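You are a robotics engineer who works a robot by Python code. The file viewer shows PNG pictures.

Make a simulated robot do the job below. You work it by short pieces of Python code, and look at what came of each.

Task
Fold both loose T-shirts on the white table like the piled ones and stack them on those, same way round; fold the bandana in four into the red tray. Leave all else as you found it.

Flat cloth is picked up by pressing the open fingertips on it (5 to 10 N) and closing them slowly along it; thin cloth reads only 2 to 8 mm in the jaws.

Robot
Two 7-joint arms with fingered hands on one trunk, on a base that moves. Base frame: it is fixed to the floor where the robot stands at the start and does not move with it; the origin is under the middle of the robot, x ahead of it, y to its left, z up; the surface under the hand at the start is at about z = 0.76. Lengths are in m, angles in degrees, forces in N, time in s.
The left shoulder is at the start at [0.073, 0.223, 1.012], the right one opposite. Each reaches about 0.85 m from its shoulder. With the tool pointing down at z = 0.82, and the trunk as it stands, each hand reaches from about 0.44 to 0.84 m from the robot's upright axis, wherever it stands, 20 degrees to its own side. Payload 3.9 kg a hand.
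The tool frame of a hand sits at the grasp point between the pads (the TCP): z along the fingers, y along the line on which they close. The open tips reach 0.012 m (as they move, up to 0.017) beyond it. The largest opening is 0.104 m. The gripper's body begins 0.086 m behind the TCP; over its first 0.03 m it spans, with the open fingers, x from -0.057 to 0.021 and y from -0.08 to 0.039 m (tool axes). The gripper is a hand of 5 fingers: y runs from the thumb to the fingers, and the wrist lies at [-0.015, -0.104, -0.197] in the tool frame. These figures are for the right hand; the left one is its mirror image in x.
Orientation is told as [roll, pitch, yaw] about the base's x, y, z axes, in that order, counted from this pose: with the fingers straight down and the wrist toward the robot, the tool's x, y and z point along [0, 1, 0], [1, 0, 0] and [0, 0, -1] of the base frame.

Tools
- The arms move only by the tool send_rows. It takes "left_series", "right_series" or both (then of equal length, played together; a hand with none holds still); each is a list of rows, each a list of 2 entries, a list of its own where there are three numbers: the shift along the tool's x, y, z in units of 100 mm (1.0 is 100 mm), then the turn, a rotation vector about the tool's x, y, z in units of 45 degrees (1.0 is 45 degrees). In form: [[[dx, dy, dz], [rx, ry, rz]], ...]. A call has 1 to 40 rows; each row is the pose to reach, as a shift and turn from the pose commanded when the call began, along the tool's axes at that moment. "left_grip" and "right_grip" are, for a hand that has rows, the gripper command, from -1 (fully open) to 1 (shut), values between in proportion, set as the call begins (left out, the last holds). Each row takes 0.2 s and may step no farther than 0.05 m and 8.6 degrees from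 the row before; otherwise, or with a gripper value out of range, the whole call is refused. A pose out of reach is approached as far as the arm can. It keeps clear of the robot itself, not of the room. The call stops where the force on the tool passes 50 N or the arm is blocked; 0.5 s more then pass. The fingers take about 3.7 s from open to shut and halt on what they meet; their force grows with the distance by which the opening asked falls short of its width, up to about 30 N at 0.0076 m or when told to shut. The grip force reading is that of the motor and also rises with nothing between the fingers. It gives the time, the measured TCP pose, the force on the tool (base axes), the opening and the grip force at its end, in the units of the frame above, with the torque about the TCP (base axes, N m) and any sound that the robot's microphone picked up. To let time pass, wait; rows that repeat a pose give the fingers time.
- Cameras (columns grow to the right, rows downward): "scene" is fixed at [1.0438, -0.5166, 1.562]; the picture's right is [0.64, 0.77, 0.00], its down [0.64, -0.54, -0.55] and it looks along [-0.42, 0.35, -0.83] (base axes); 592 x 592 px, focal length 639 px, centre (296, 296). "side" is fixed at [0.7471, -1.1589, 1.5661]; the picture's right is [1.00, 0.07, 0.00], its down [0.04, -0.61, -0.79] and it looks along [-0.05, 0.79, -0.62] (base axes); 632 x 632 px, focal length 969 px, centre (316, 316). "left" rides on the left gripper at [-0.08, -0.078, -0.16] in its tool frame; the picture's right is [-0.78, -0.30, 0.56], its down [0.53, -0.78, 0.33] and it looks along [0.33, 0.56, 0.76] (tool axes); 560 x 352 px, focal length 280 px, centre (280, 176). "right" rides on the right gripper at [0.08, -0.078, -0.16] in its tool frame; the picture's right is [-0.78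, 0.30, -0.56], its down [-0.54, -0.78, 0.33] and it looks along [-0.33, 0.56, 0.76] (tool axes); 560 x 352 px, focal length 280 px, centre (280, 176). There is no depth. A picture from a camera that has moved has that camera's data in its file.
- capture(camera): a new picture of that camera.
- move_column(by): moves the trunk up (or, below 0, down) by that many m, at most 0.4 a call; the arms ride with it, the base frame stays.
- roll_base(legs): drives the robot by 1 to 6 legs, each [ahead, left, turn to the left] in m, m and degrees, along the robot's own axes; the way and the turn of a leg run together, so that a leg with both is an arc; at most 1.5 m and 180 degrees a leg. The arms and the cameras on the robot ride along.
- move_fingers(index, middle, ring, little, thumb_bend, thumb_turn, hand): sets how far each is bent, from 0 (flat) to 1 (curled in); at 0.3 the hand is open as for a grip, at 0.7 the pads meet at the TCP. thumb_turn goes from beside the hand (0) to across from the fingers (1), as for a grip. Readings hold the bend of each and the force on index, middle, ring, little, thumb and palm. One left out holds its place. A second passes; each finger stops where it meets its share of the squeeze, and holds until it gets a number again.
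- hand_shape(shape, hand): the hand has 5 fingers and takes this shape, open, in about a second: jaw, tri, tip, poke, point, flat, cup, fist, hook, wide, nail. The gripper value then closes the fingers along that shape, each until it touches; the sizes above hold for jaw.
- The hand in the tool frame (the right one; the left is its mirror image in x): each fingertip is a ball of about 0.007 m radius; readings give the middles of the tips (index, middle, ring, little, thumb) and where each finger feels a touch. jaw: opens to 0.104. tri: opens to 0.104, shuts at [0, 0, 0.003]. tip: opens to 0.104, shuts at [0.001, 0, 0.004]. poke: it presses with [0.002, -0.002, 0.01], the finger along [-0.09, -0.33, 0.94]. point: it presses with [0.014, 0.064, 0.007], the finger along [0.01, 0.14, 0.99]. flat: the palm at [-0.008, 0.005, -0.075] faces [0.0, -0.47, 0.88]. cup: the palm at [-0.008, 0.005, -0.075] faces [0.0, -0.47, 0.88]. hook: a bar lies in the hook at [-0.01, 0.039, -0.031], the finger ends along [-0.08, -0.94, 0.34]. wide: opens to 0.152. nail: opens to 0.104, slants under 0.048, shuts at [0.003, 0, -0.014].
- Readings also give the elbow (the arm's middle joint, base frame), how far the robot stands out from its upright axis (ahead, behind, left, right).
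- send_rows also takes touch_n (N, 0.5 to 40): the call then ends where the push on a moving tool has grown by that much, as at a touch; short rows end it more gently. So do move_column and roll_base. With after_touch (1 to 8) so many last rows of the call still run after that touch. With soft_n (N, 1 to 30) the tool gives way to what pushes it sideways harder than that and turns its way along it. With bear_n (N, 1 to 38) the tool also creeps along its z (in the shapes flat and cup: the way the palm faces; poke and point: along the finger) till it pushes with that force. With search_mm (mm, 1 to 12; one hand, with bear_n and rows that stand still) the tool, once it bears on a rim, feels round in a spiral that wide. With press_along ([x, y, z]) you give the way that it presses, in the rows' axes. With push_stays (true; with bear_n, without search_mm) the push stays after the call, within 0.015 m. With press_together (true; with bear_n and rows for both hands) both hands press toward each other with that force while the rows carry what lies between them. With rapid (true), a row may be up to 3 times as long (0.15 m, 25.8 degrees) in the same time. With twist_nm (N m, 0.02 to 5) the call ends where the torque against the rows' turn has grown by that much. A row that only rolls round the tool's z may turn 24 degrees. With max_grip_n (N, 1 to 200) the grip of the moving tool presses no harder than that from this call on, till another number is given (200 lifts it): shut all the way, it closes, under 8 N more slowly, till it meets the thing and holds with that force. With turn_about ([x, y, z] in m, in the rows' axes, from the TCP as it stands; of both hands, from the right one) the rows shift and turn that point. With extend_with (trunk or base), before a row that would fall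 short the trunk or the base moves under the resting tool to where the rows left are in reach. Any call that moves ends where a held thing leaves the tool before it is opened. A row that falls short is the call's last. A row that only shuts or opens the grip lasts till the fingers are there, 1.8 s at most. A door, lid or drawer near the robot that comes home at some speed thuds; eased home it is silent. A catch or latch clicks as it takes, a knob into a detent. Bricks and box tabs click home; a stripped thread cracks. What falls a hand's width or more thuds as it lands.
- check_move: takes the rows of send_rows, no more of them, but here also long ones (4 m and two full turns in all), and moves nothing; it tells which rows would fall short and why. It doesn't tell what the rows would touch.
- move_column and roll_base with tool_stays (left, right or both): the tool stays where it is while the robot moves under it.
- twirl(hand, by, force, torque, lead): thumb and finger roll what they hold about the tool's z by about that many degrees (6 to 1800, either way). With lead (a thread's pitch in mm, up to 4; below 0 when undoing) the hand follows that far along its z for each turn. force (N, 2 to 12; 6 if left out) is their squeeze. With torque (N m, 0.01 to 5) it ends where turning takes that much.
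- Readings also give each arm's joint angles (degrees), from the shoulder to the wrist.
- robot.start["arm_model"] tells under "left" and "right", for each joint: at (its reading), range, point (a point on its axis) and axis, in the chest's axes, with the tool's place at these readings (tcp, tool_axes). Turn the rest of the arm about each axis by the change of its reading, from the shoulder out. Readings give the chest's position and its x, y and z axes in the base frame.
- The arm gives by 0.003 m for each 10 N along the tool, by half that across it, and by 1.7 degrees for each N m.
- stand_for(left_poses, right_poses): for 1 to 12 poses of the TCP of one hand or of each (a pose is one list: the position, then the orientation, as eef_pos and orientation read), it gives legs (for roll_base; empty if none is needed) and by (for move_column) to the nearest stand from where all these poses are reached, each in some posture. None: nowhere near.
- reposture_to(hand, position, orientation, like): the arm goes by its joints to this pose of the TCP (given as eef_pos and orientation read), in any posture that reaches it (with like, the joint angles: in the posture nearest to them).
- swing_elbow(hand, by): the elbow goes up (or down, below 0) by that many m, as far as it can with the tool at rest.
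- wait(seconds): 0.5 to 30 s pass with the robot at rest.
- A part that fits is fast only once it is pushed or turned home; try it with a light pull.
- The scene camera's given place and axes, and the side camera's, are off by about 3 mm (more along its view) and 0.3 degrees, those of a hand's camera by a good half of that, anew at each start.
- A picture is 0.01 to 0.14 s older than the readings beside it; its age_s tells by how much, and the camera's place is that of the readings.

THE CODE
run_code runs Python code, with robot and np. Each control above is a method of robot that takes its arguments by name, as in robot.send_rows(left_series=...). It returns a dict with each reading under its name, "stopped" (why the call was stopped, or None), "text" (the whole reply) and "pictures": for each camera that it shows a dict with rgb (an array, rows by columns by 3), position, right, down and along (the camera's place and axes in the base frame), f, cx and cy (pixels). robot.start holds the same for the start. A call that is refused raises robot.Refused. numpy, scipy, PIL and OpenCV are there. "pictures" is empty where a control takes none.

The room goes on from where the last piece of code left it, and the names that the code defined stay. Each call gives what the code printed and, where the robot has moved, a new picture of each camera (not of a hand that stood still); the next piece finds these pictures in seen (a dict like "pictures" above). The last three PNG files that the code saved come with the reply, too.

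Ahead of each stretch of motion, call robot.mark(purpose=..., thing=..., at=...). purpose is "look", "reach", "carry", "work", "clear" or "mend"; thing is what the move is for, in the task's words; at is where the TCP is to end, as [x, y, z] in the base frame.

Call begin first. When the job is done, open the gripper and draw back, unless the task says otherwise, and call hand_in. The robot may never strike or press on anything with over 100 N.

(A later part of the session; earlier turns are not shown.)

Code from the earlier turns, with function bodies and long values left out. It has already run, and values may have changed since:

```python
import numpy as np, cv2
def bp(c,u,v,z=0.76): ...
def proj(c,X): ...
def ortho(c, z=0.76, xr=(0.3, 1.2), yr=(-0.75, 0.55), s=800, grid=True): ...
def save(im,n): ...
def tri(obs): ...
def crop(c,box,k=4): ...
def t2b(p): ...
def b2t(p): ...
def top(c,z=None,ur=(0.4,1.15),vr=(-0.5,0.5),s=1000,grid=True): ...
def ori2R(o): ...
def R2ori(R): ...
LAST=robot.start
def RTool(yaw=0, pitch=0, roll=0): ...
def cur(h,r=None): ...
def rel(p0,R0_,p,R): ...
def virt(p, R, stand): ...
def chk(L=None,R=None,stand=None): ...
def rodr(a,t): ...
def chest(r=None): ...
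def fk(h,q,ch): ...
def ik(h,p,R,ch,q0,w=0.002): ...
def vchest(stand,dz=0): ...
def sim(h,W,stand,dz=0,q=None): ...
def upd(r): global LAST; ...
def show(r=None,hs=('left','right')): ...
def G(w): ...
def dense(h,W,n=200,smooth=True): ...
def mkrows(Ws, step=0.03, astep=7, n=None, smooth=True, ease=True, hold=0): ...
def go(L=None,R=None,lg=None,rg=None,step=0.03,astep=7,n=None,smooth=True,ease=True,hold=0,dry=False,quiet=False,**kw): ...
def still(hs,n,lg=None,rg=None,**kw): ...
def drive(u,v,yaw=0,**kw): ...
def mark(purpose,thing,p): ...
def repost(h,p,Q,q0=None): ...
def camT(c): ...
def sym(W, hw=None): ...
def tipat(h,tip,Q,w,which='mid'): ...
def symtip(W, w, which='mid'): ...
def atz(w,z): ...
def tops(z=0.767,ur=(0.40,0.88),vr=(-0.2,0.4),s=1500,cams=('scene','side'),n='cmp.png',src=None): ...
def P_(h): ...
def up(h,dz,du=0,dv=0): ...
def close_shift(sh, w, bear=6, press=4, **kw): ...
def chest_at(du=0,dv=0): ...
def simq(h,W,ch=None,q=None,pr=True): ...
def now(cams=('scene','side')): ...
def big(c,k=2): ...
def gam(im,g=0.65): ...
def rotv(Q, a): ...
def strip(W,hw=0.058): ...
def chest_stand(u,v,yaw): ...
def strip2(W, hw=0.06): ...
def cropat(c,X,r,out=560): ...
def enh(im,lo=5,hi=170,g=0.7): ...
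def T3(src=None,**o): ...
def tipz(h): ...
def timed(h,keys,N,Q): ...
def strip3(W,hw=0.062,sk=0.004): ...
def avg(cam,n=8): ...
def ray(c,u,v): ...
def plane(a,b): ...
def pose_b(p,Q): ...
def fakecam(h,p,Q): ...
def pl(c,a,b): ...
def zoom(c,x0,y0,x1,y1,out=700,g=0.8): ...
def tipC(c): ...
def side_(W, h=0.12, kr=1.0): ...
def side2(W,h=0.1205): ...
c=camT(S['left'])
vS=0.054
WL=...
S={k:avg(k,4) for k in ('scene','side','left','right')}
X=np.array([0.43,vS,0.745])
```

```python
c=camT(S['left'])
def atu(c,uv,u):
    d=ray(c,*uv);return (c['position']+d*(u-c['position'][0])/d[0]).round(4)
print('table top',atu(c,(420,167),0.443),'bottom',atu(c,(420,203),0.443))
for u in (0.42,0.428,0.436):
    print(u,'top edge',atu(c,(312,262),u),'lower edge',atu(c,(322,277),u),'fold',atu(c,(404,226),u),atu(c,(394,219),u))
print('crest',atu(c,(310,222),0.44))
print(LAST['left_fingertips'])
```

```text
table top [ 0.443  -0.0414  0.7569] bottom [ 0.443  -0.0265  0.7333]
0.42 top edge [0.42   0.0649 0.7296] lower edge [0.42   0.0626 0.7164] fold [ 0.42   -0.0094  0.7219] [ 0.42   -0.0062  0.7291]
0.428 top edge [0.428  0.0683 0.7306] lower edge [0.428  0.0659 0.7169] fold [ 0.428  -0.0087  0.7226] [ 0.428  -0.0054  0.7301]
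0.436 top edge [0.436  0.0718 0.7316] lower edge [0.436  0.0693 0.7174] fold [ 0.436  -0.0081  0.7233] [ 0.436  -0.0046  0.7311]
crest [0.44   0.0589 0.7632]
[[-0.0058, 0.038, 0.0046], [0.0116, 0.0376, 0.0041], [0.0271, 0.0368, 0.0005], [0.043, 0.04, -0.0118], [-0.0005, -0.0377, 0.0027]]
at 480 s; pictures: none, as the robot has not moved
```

```python
QE=RTool(0,84,0);w=0.072
th=lambda u,z,w=w: tipat('left',[u,vS,z],QE,w,'thumb')
path=[th(0.405,0.701),th(0.440,0.702),th(0.438,0.711),th(0.426,0.719),th(0.416,0.734),th(0.415,0.749),th(0.429,0.753)]
for p,_ in path: print(p.round(3))
_=simq('left',path[:2])
go(L=path[:2],lg=G(w),step=0.012,astep=3,touch_n=6,quiet=True)
S1=now(['left'])
go(L=path[2:],step=0.006,touch_n=6)
S={k:avg(k,3) for k in ('side','left')}
X=np.array([0.425,vS,0.75])
save(np.hstack([gam(cropat(S1['left'],X,0.08,600),0.5),gam(cropat(S['left'],X,0.08,600),0.5),gam(cropat(S['side'],X,0.07,600),0.55)]),'a.png')
```

```text
[0.406 0.054 0.744]
[0.441 0.054 0.745]
[0.439 0.054 0.754]
[0.427 0.054 0.762]
[0.417 0.054 0.777]
[0.416 0.054 0.792]
[0.43  0.054 0.796]
left [0.406 0.054 0.744] [  20   29  -78   90 -106  -87  121] err 0.000 0.0 elbow [0.1  0.32 0.8 ] wrist [0.2  0.07 0.66]
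left [0.441 0.054 0.745] [  20   26  -72   86 -107  -81  124] err 0.000 0.0 elbow [0.1  0.31 0.8 ] wrist [0.23 0.07 0.66]
t 486.9 stopped None base [-0.012 -0.043] 0.5 chest z 1.0949
  left [0.4305 0.0536 0.7963] ori [ -1.3 -84.4   0.9] F [-0.4  0.6 -0.5] w 0.0721 gf 0.0 ff [0.0, 0.0, 0.1, 0.0, 0.0, 0.0] q [ 38  32 -96 100 -91 -95 114]
  > left joints allow a turn about the tool's z of: [250.0, -110.0]
at 487 s; pictures: scene, left, side, a.png
```

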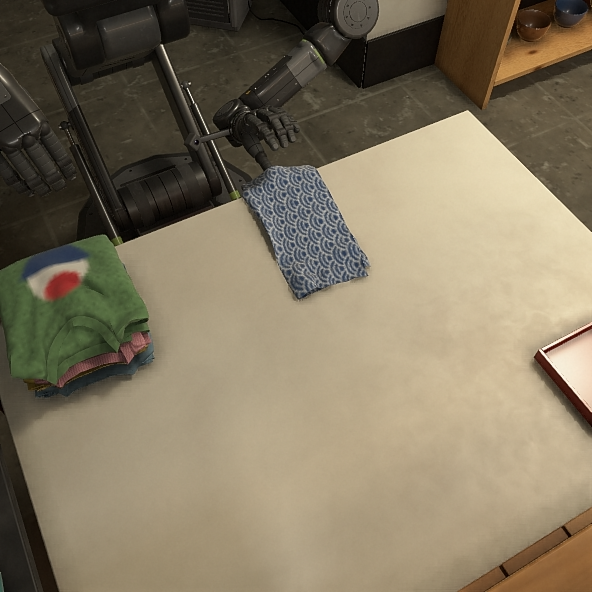

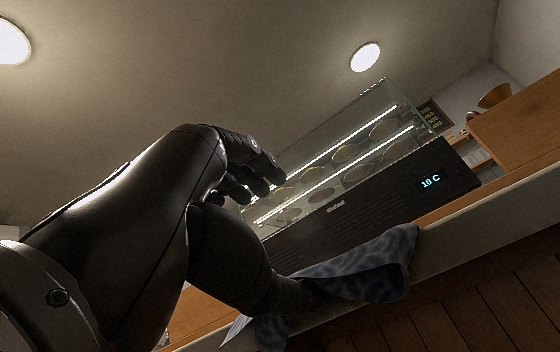

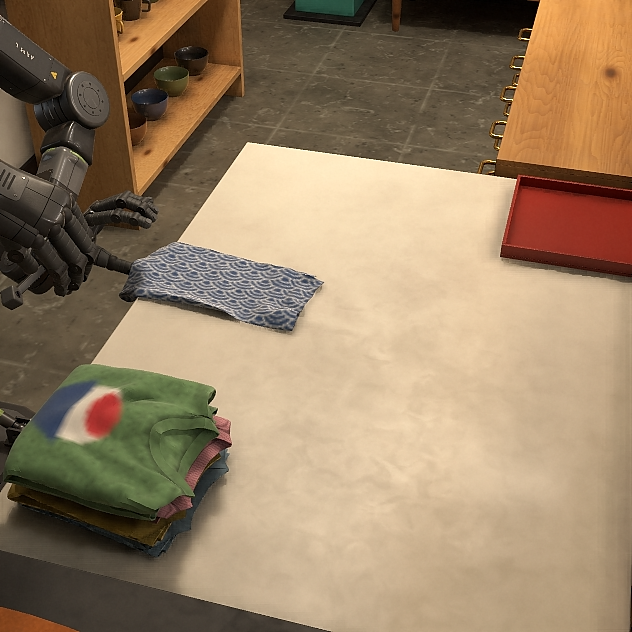

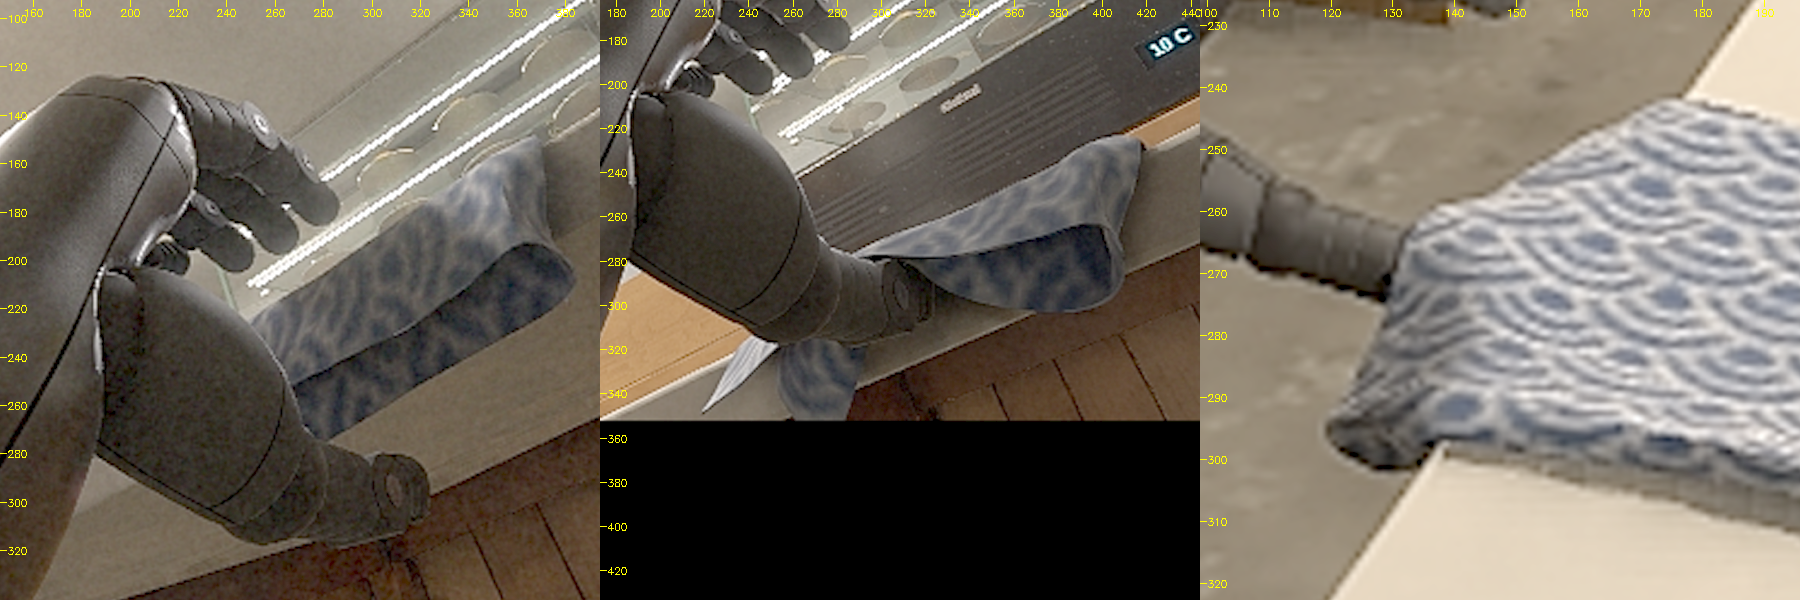

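```python
go(L=[(np.array([0.425,vS,0.765]),QE)],lg=1,n=13,ease=False,hold=3,max_grip_n=14)
S={k:avg(k,3) for k in ('side','left')}
X=np.array([0.425,vS,0.76])
save(np.hstack([gam(cropat(S['left'],X,0.08,700),0.5),gam(cropat(S['side'],X,0.07,700),0.55)]),'a.png');print(LAST['left_fingertips'])
```

```text
t 490.7 stopped None base [-0.012 -0.043] 0.5 chest z 1.0957
  left [0.4248 0.054  0.7652] ori [ -2.5 -83.6   2.5] F [-0.3  0.1 -0.2] w 0.0 gf 13.9 ff [0.1, 0.1, 0.0, 0.1, 0.1, 0.1] q [ 36  30 -98  94 -91 -98 117]
  > left joints allow a turn about the tool's z of: [250.0, -90.0]
[[-0.0037, 0.0046, 0.0049], [0.0117, -0.0002, 0.0042], [0.0272, -0.0004, 0.0012], [0.0434, 0.0018, -0.0119], [0.0, -0.0069, 0.0035]]
at 491 s; pictures: scene, left, side, a.png
```

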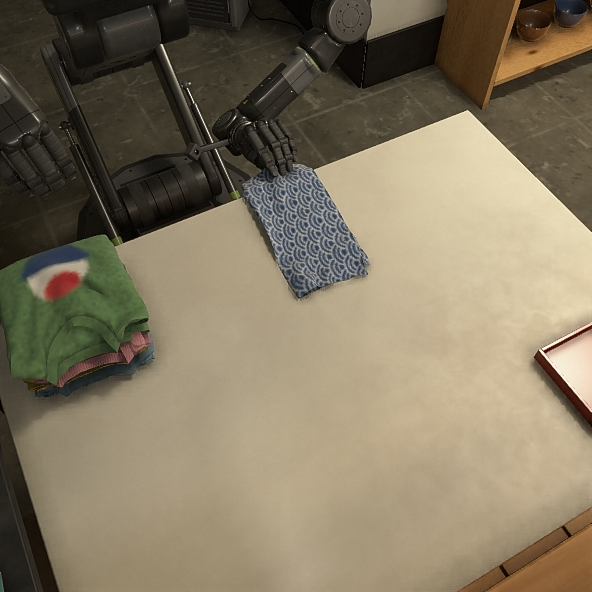

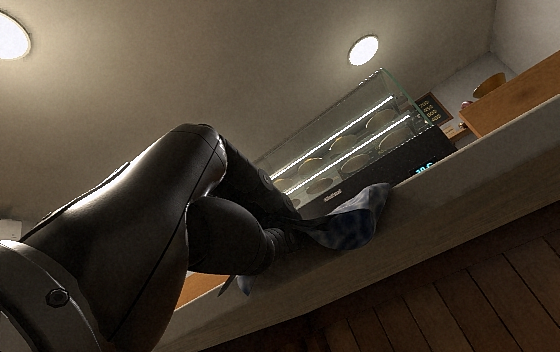

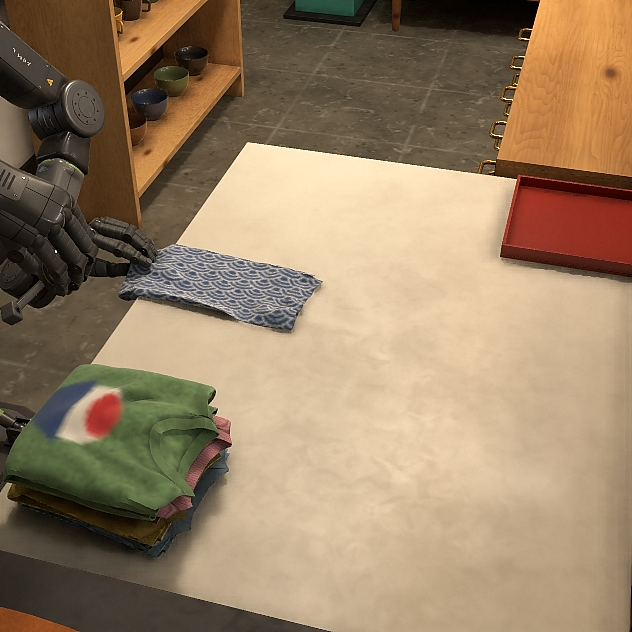

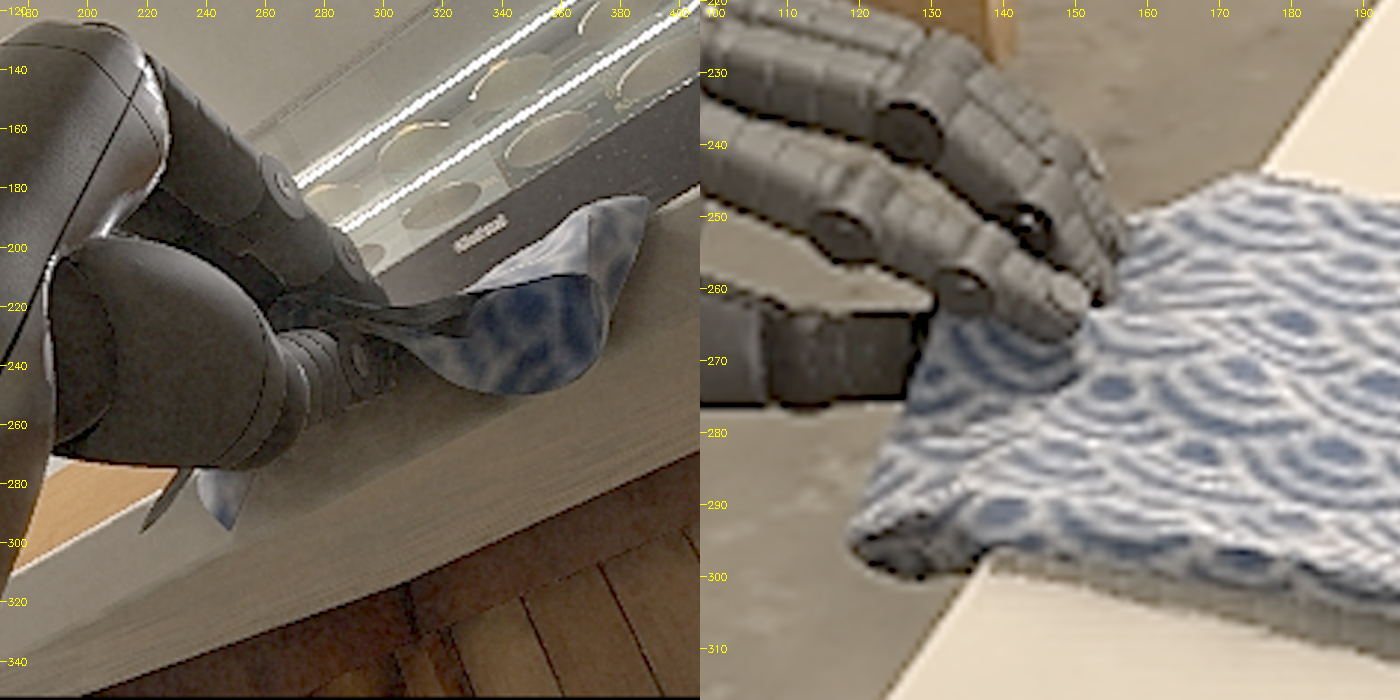

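```python
WL=[(np.array([0.428,vS,0.80]),RTool(0,74,0)),(np.array([0.475,vS,0.89]),RTool(0,48,0)),(np.array([0.54,0.06,0.98]),RTool(0,22,0)),(np.array([0.575,0.08,1.055]),RTool(0,10,0))]
_=simq('left',WL)
mark('carry','bandana: lift the half-folded strip',WL[-1][0])
go(L=WL,step=0.016,astep=5,hold=2)
S={k:avg(k,2) for k in ('scene','side','left','right')}
X=P_('left')-[0,0,0.11]
ims=[gam(cropat(S[k],X,0.17,700),0.6) for k in ('scene','side','left','right')]
save(np.vstack([np.hstack(ims[:2]),np.hstack(ims[2:])]),'a.png')
```

```text
left [0.428 0.054 0.8  ] [ 26  35 -79 109 -88 -80 106] err 0.000 0.0 elbow [0.12 0.35 0.83] wrist [0.21 0.07 0.75]
left [0.475 0.054 0.89 ] [ 37  34 -62 132 -35 -80  69] err 0.000 0.0 elbow [0.18 0.35 0.85] wrist [0.26 0.07 0.94]
left [0.54 0.06 0.98] [ 81  35 -66 119  28 -92  68] err 0.000 0.0 elbow [0.3  0.35 1.02] wrist [0.37 0.08 1.12]
left [0.575 0.08  1.055] [106  35 -77  99  58 -85  62] err 0.000 0.0 elbow [0.3  0.35 1.14] wrist [0.44 0.1  1.23]
t 495.8 stopped None base [-0.012 -0.043] 0.5 chest z 1.0946
  left [0.5738 0.0798 1.0553] ori [  0.2 -10.4  -0.1] F [-0.3 -0.2 -0.2] w 0.0 gf 14.4 ff [0.1, 0.0, 0.0, 0.0, 0.0, 0.1] q [  87   27  -50  100   42 -101   50]
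  > left joints allow a turn about the tool's z of: [130.0, -130.0]
at 496 s; pictures: scene, left, side, a.png
```

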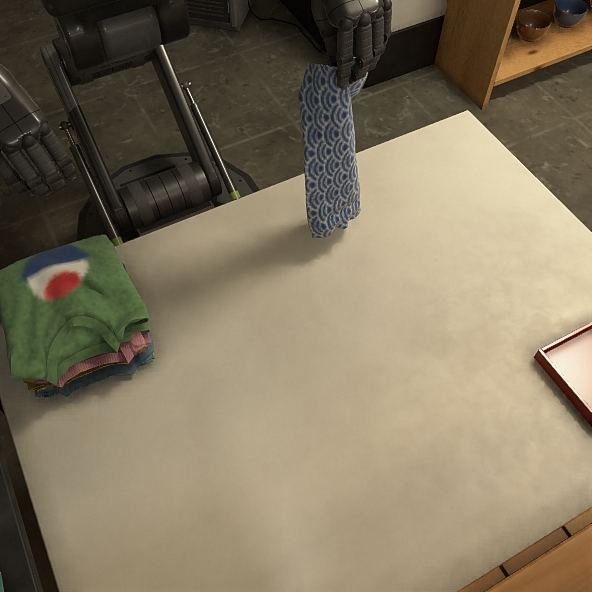

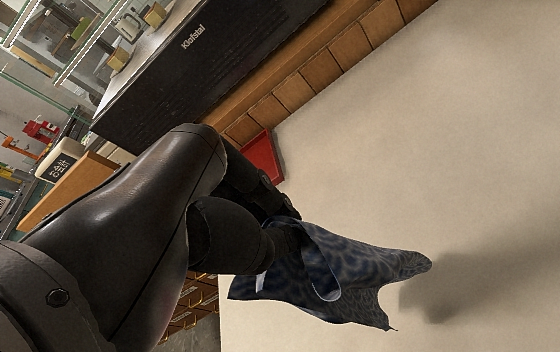

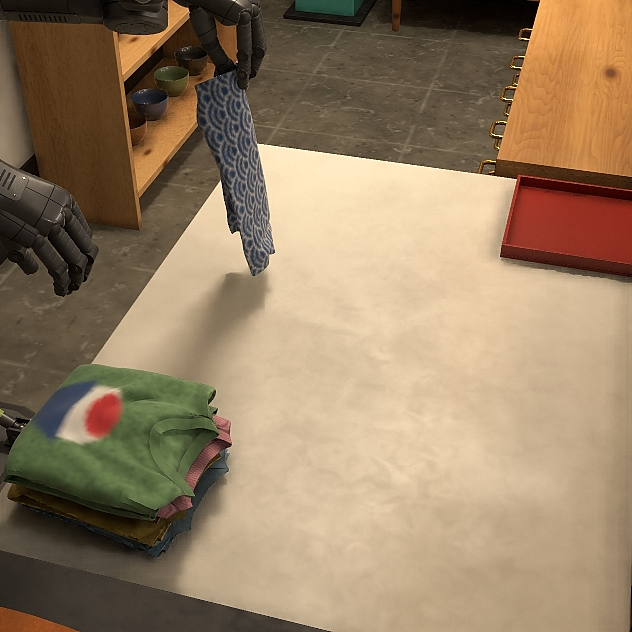

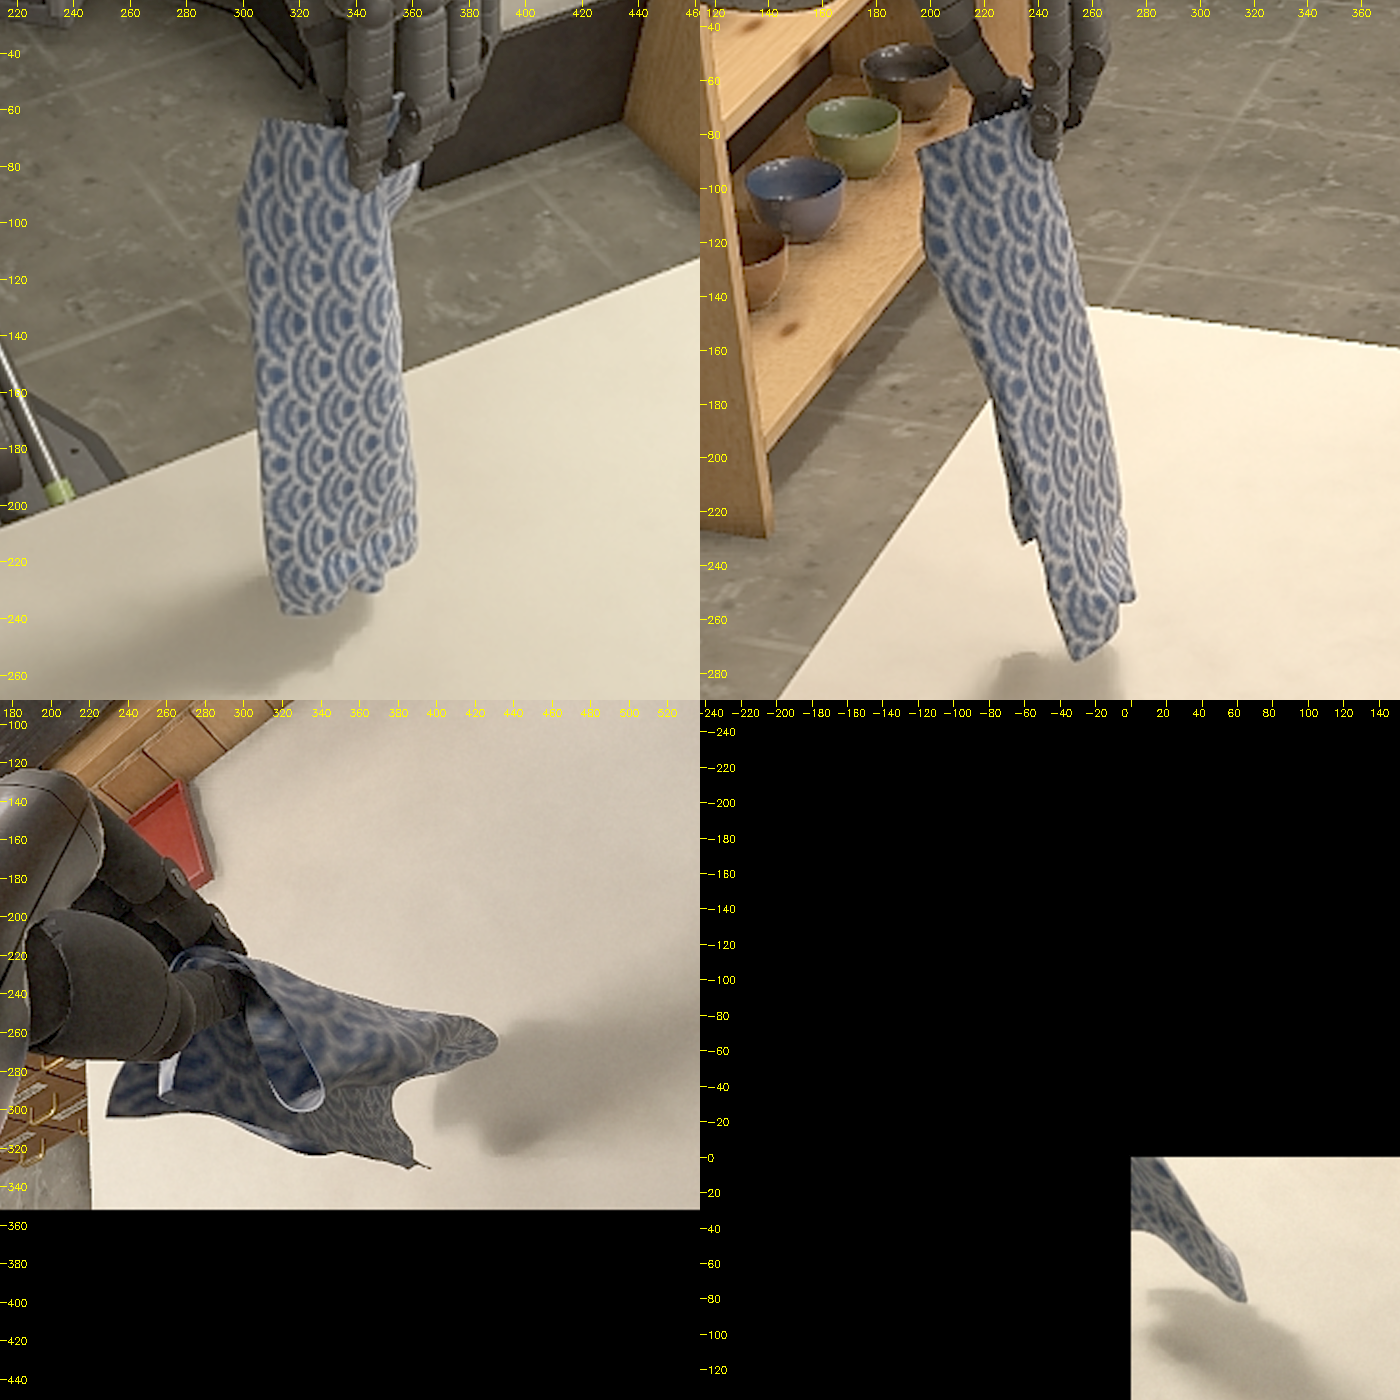

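```python
vF=0.075
mark('work','bandana: lay half of the strip on the table',[0.465,vF,0.88])
WL=[(np.array([0.598,vF,1.015]),RTool(0,8,0)),(np.array([0.585,vF,0.988]),RTool(0,10,0)),(np.array([0.53,vF,0.958]),RTool(0,16,0)),(np.array([0.482,vF,0.915]),RTool(0,14,0)),(np.array([0.464,vF,0.882]),RTool(0,6,0))]
_=simq('left',WL)
go(L=WL,step=0.011,astep=4)
S={k:avg(k,2) for k in ('scene','side','left','right')}
X=np.array([0.52,vF,0.80])
ims=[gam(cropat(S[k],X,0.13,600),0.6) for k in ('scene','side','left')]
save(np.hstack(ims),'a.png')
save(np.hstack([gam(top(S[k],0.766,(0.40,0.68),(-0.04,0.20),2000),0.65) for k in ('scene','side','left')]),'cmp.png')
```

```text
left [0.598 0.075 1.015] [ 97  31 -71  95  53 -86  58] err 0.000 0.0 elbow [0.32 0.34 1.1 ] wrist [0.47 0.09 1.2 ]
left [0.585 0.075 0.988] [100  35 -81 101  52 -80  66] err 0.000 0.0 elbow [0.31 0.35 1.11] wrist [0.45 0.09 1.16]
left [0.53  0.075 0.958] [101  41 -89 119  42 -81  81] err 0.000 0.0 elbow [0.29 0.38 1.11] wrist [0.38 0.09 1.12]
left [0.482 0.075 0.915] [100  43 -95 128  39 -83  90] err 0.000 0.0 elbow [0.28 0.39 1.1 ] wrist [0.33 0.09 1.08]
left [0.464 0.075 0.882] [ 99  42 -97 126  45 -81  89] err 0.000 0.0 elbow [0.28 0.39 1.1 ] wrist [0.34 0.09 1.07]
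t 501.5 stopped None base [-0.012 -0.043] 0.5 chest z 1.0947
  left [0.4635 0.075  0.8823] ori [-0.2 -5.6  0.4] F [-0.2  0.1 -0.2] w 0.0 gf 14.2 ff [0.0, 0.0, 0.1, 0.1, 0.1, 0.0] q [  64   36  -57  126   32 -100   66]
  > left joints allow a turn about the tool's z of: [240.0, -90.0]
at 502 s; pictures: scene, left, side, a.png, cmp.png
```

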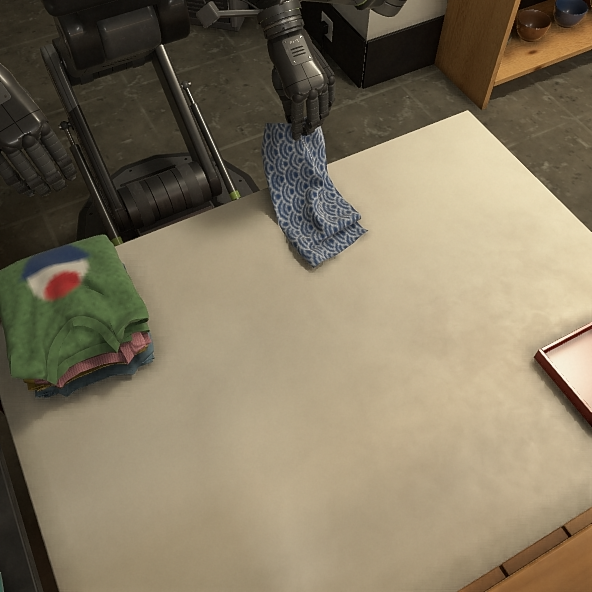

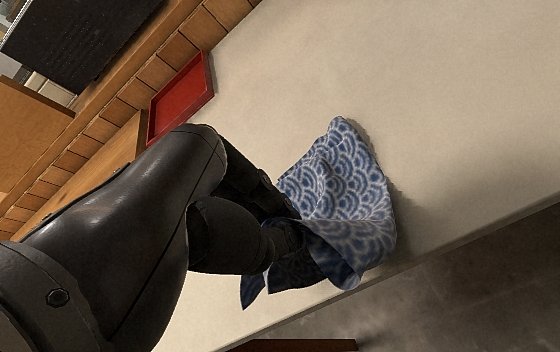

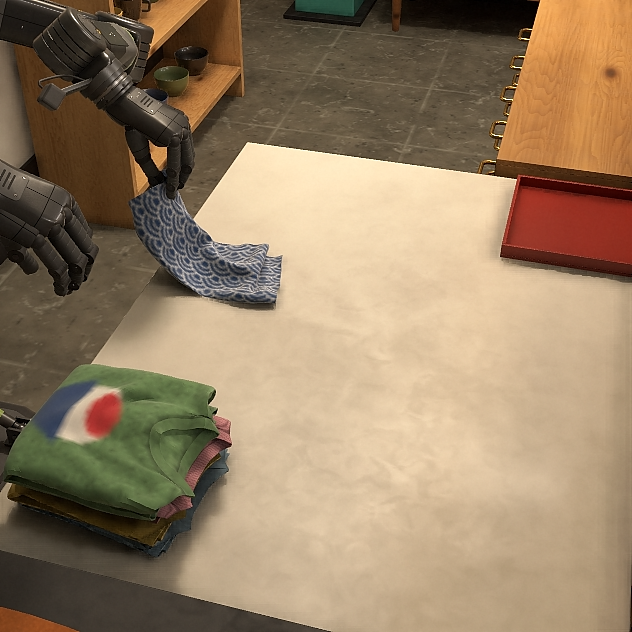

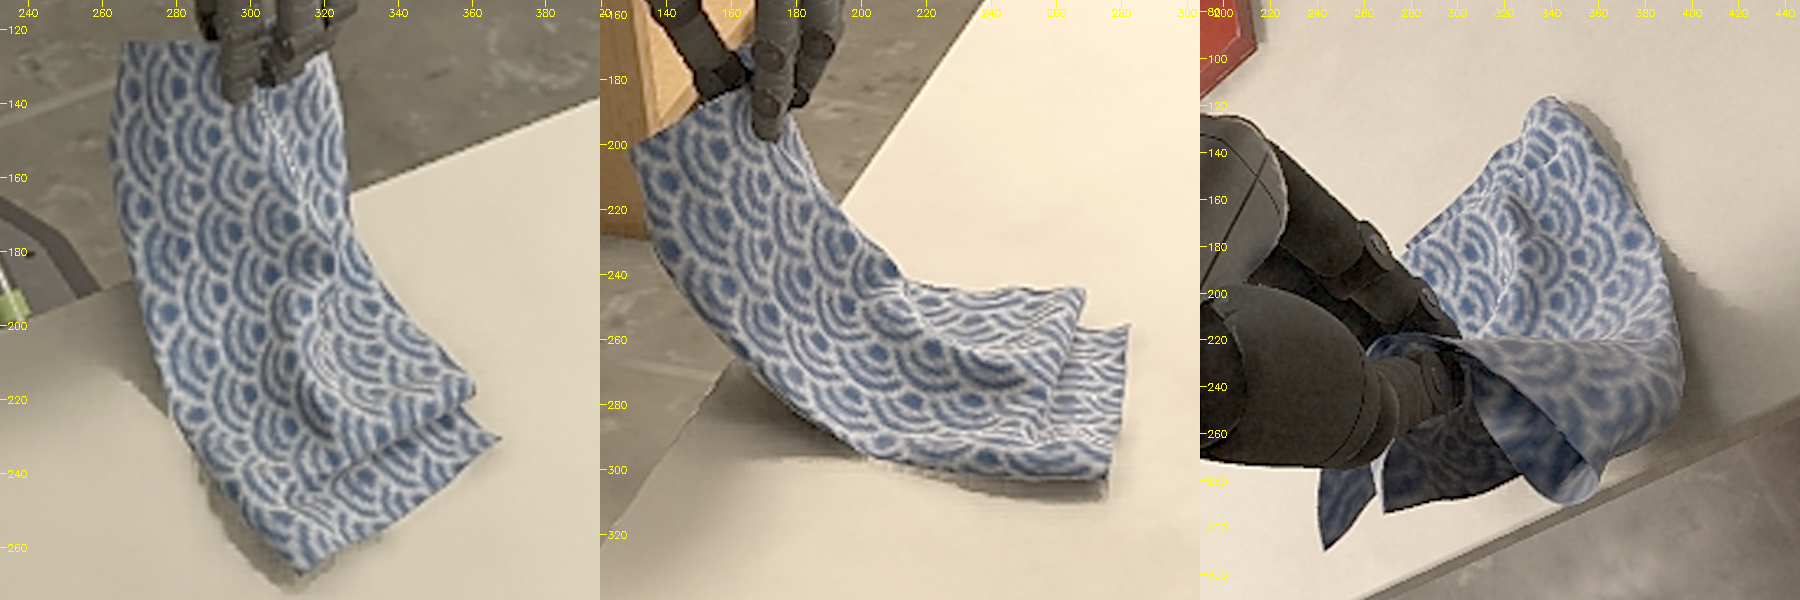

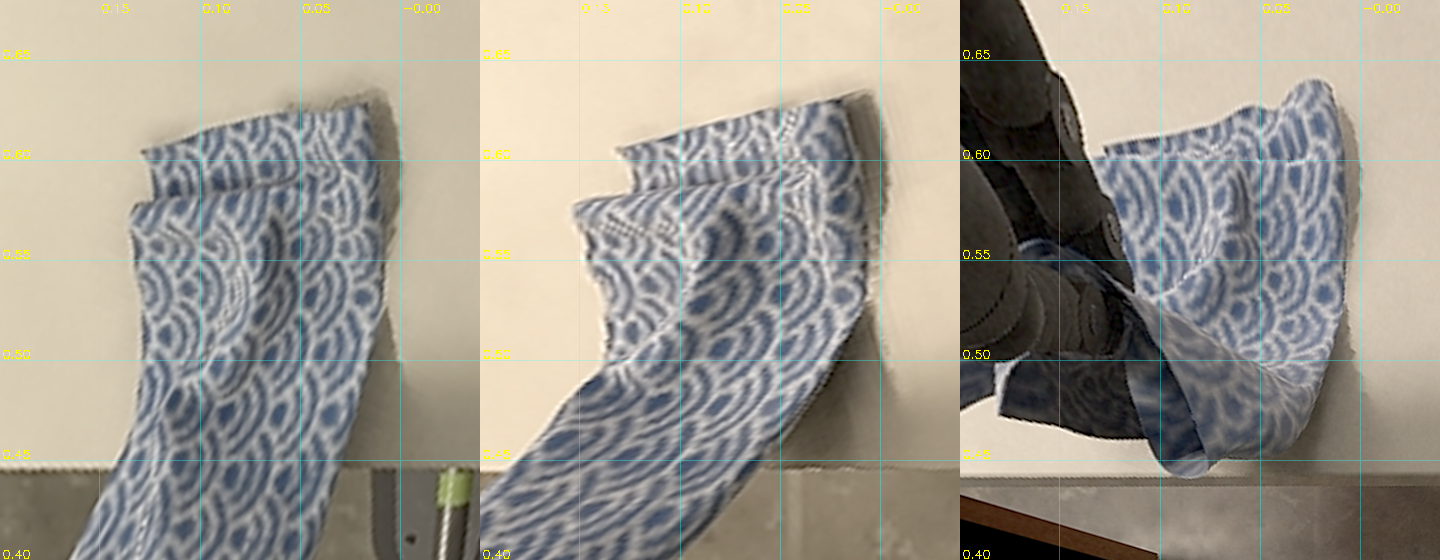

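```python
show()
S=now(['scene','side','left','right'])
import inspect
save(S['scene']['rgb'],'a.png');save(S['side']['rgb'],'b.png');save(S['left']['rgb'],'c.png')
```

```text
t 501.5 stopped None base [-0.012 -0.043] 0.5 chest z 1.0947
  left [0.4635 0.075  0.8823] ori [-0.2 -5.6  0.4] F [-0.2  0.1 -0.2] w 0.0 gf 14.2 ff [0.0, 0.0, 0.1, 0.1, 0.1, 0.0] q [  64   36  -57  126   32 -100   66]
  right [ 0.4966 -0.2778  1.0003] ori [9.7 0.  8.9] F [ 1.   0.7 -0.4] w 0.0308 gf 0.0 ff [0.0, 0.1, 0.0, 0.0, 0.0, 0.0] q [ 84  60 -54 112  75 -82  43]
  > left joints allow a turn about the tool's z of: [240.0, -90.0]
at 502 s; pictures: a.png, b.png, c.png
```

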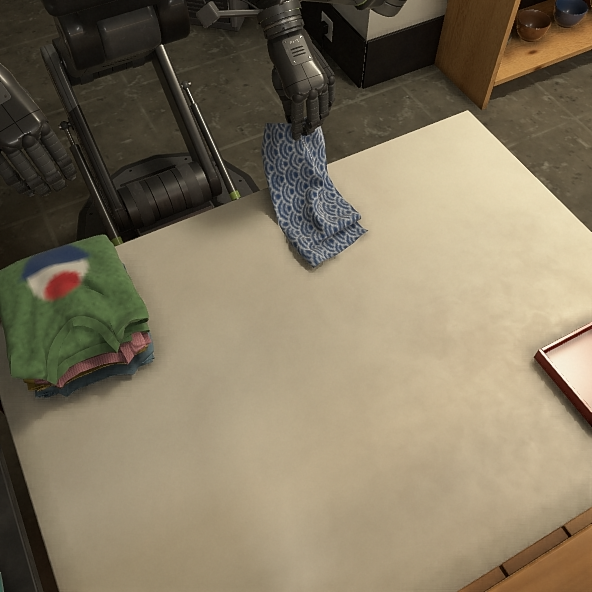

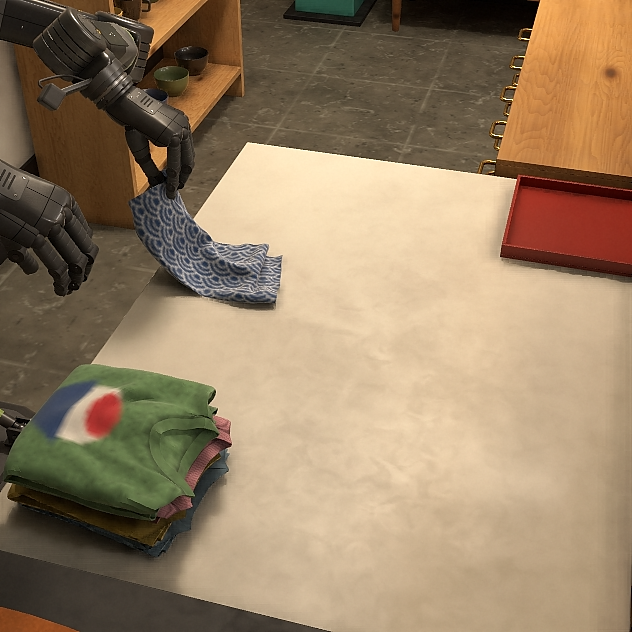

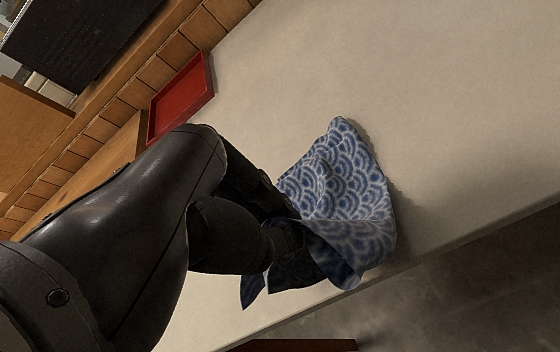

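```python
cs=avg('scene',8); cd=avg('side',8); cl=avg('left',8)
print(type(cs))
def asrgb(c): return c['rgb'] if isinstance(c,dict) else c
save(zoom(cs,240,110,400,280,900,0.8),'a.png')
save(zoom(cd,120,160,300,330,900,0.8),'b.png')
save(zoom(cl,220,90,420,320,900,0.8),'c.png')
```

```text
<class 'dict'>
at 502 s; pictures: a.png, b.png, c.png
```

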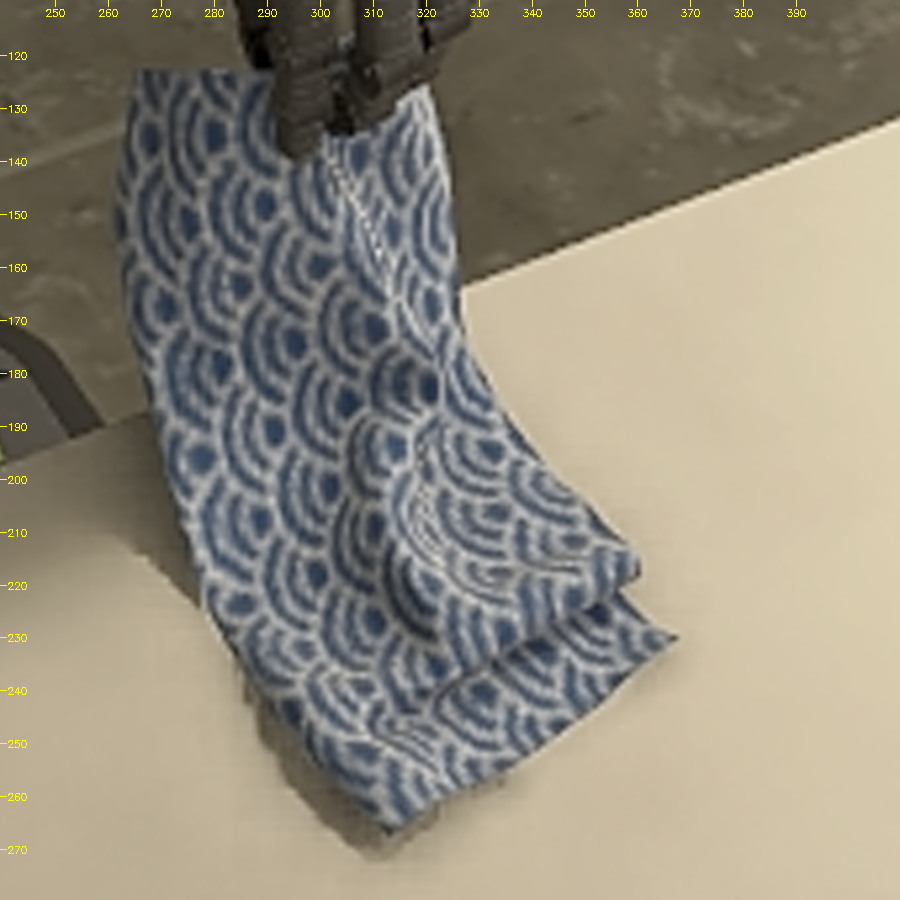

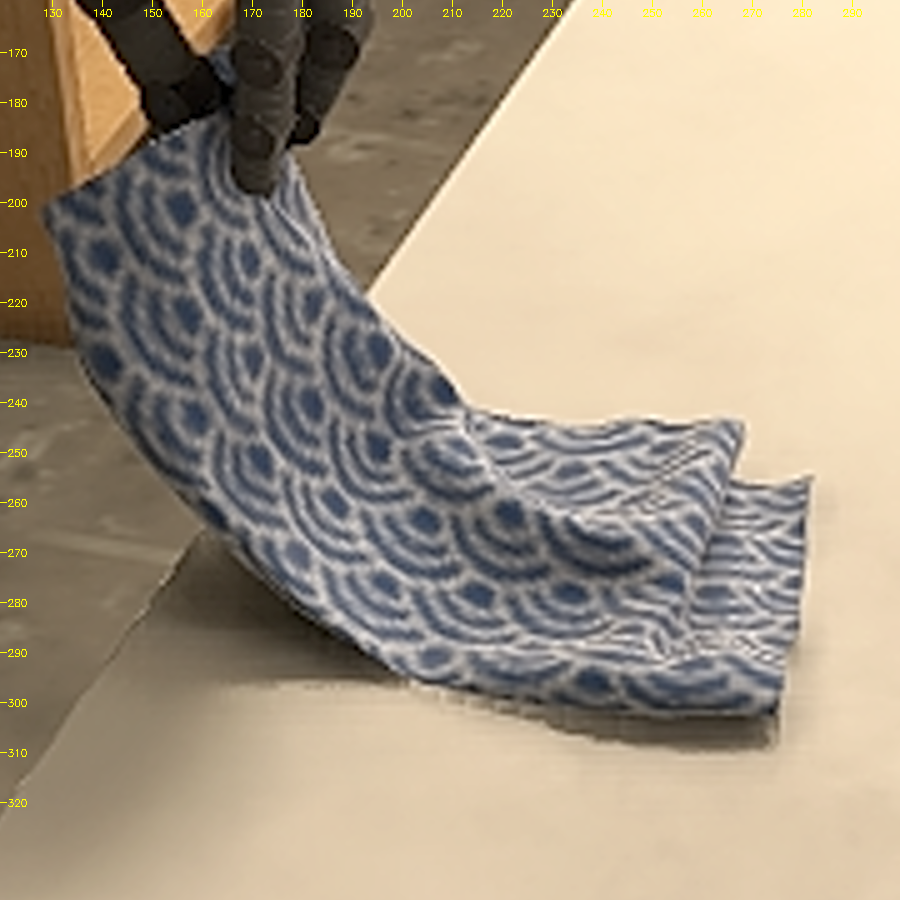

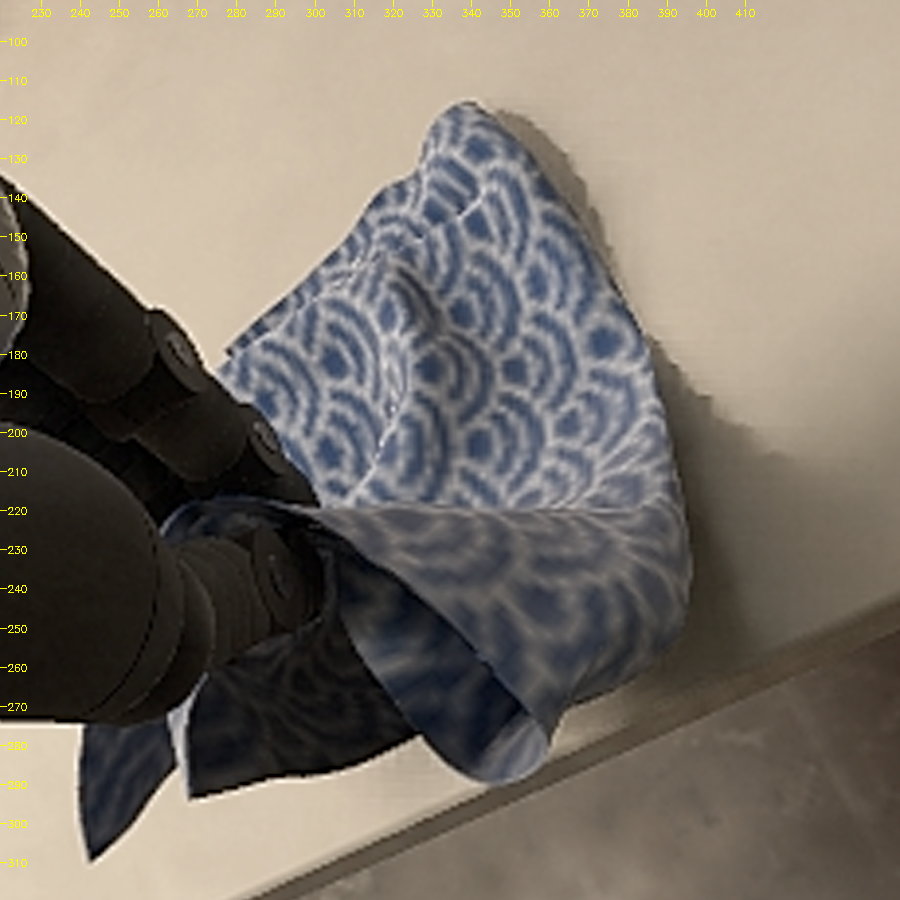

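```python
src={'scene':cs,'side':cd,'left':cl}
print('pleat corner',T3(src,scene=(361,218),side=(268,244)))
print('far open corner',T3(src,scene=(368,230),side=(282,255)))
print('far fold corner',T3(src,scene=(313,267),side=(275,302)))
print('held fold corner',T3(src,scene=(265,123),side=(128,200)))
print('pleat inner end',T3(src,scene=(318,245),side=(255,287)))
print('bump',T3(src,scene=(322,228),side=(248,272)))
save(zoom(cs,295,200,380,275,1000,0.8),'a.png')
save(zoom(cd,215,230,295,315,1000,0.8),'b.png')
save(zoom(cl,270,105,370,205,1000,0.8),'c.png')
```

```text
[0.588 0.123 0.786] [[-0.3, -1.2], [0.9, 1.0]]
pleat corner [0.58846598 0.12337438 0.78628973]
[0.606 0.128 0.769] [[0.0, 0.2], [-0.2, -0.2]]
far open corner [0.60614422 0.12794533 0.7693946 ]
[0.632 0.014 0.773] [[0.1, 0.5], [-0.4, -0.4]]
far fold corner [0.63202981 0.0136156  0.77302467]
[0.417 0.043 0.879] [[-0.1, -0.7], [0.4, 0.6]]
held fold corner [0.41739315 0.04256562 0.87918695]
[0.594 0.043 0.769] [[-0.1, -0.2], [0.2, 0.2]]
pleat inner end [0.5940733  0.04322423 0.76863878]
[0.578 0.059 0.781] [[0.1, 0.8], [-0.6, -0.6]]
bump [0.57759962 0.0594923  0.78119218]
at 502 s; pictures: a.png, b.png, c.png
```

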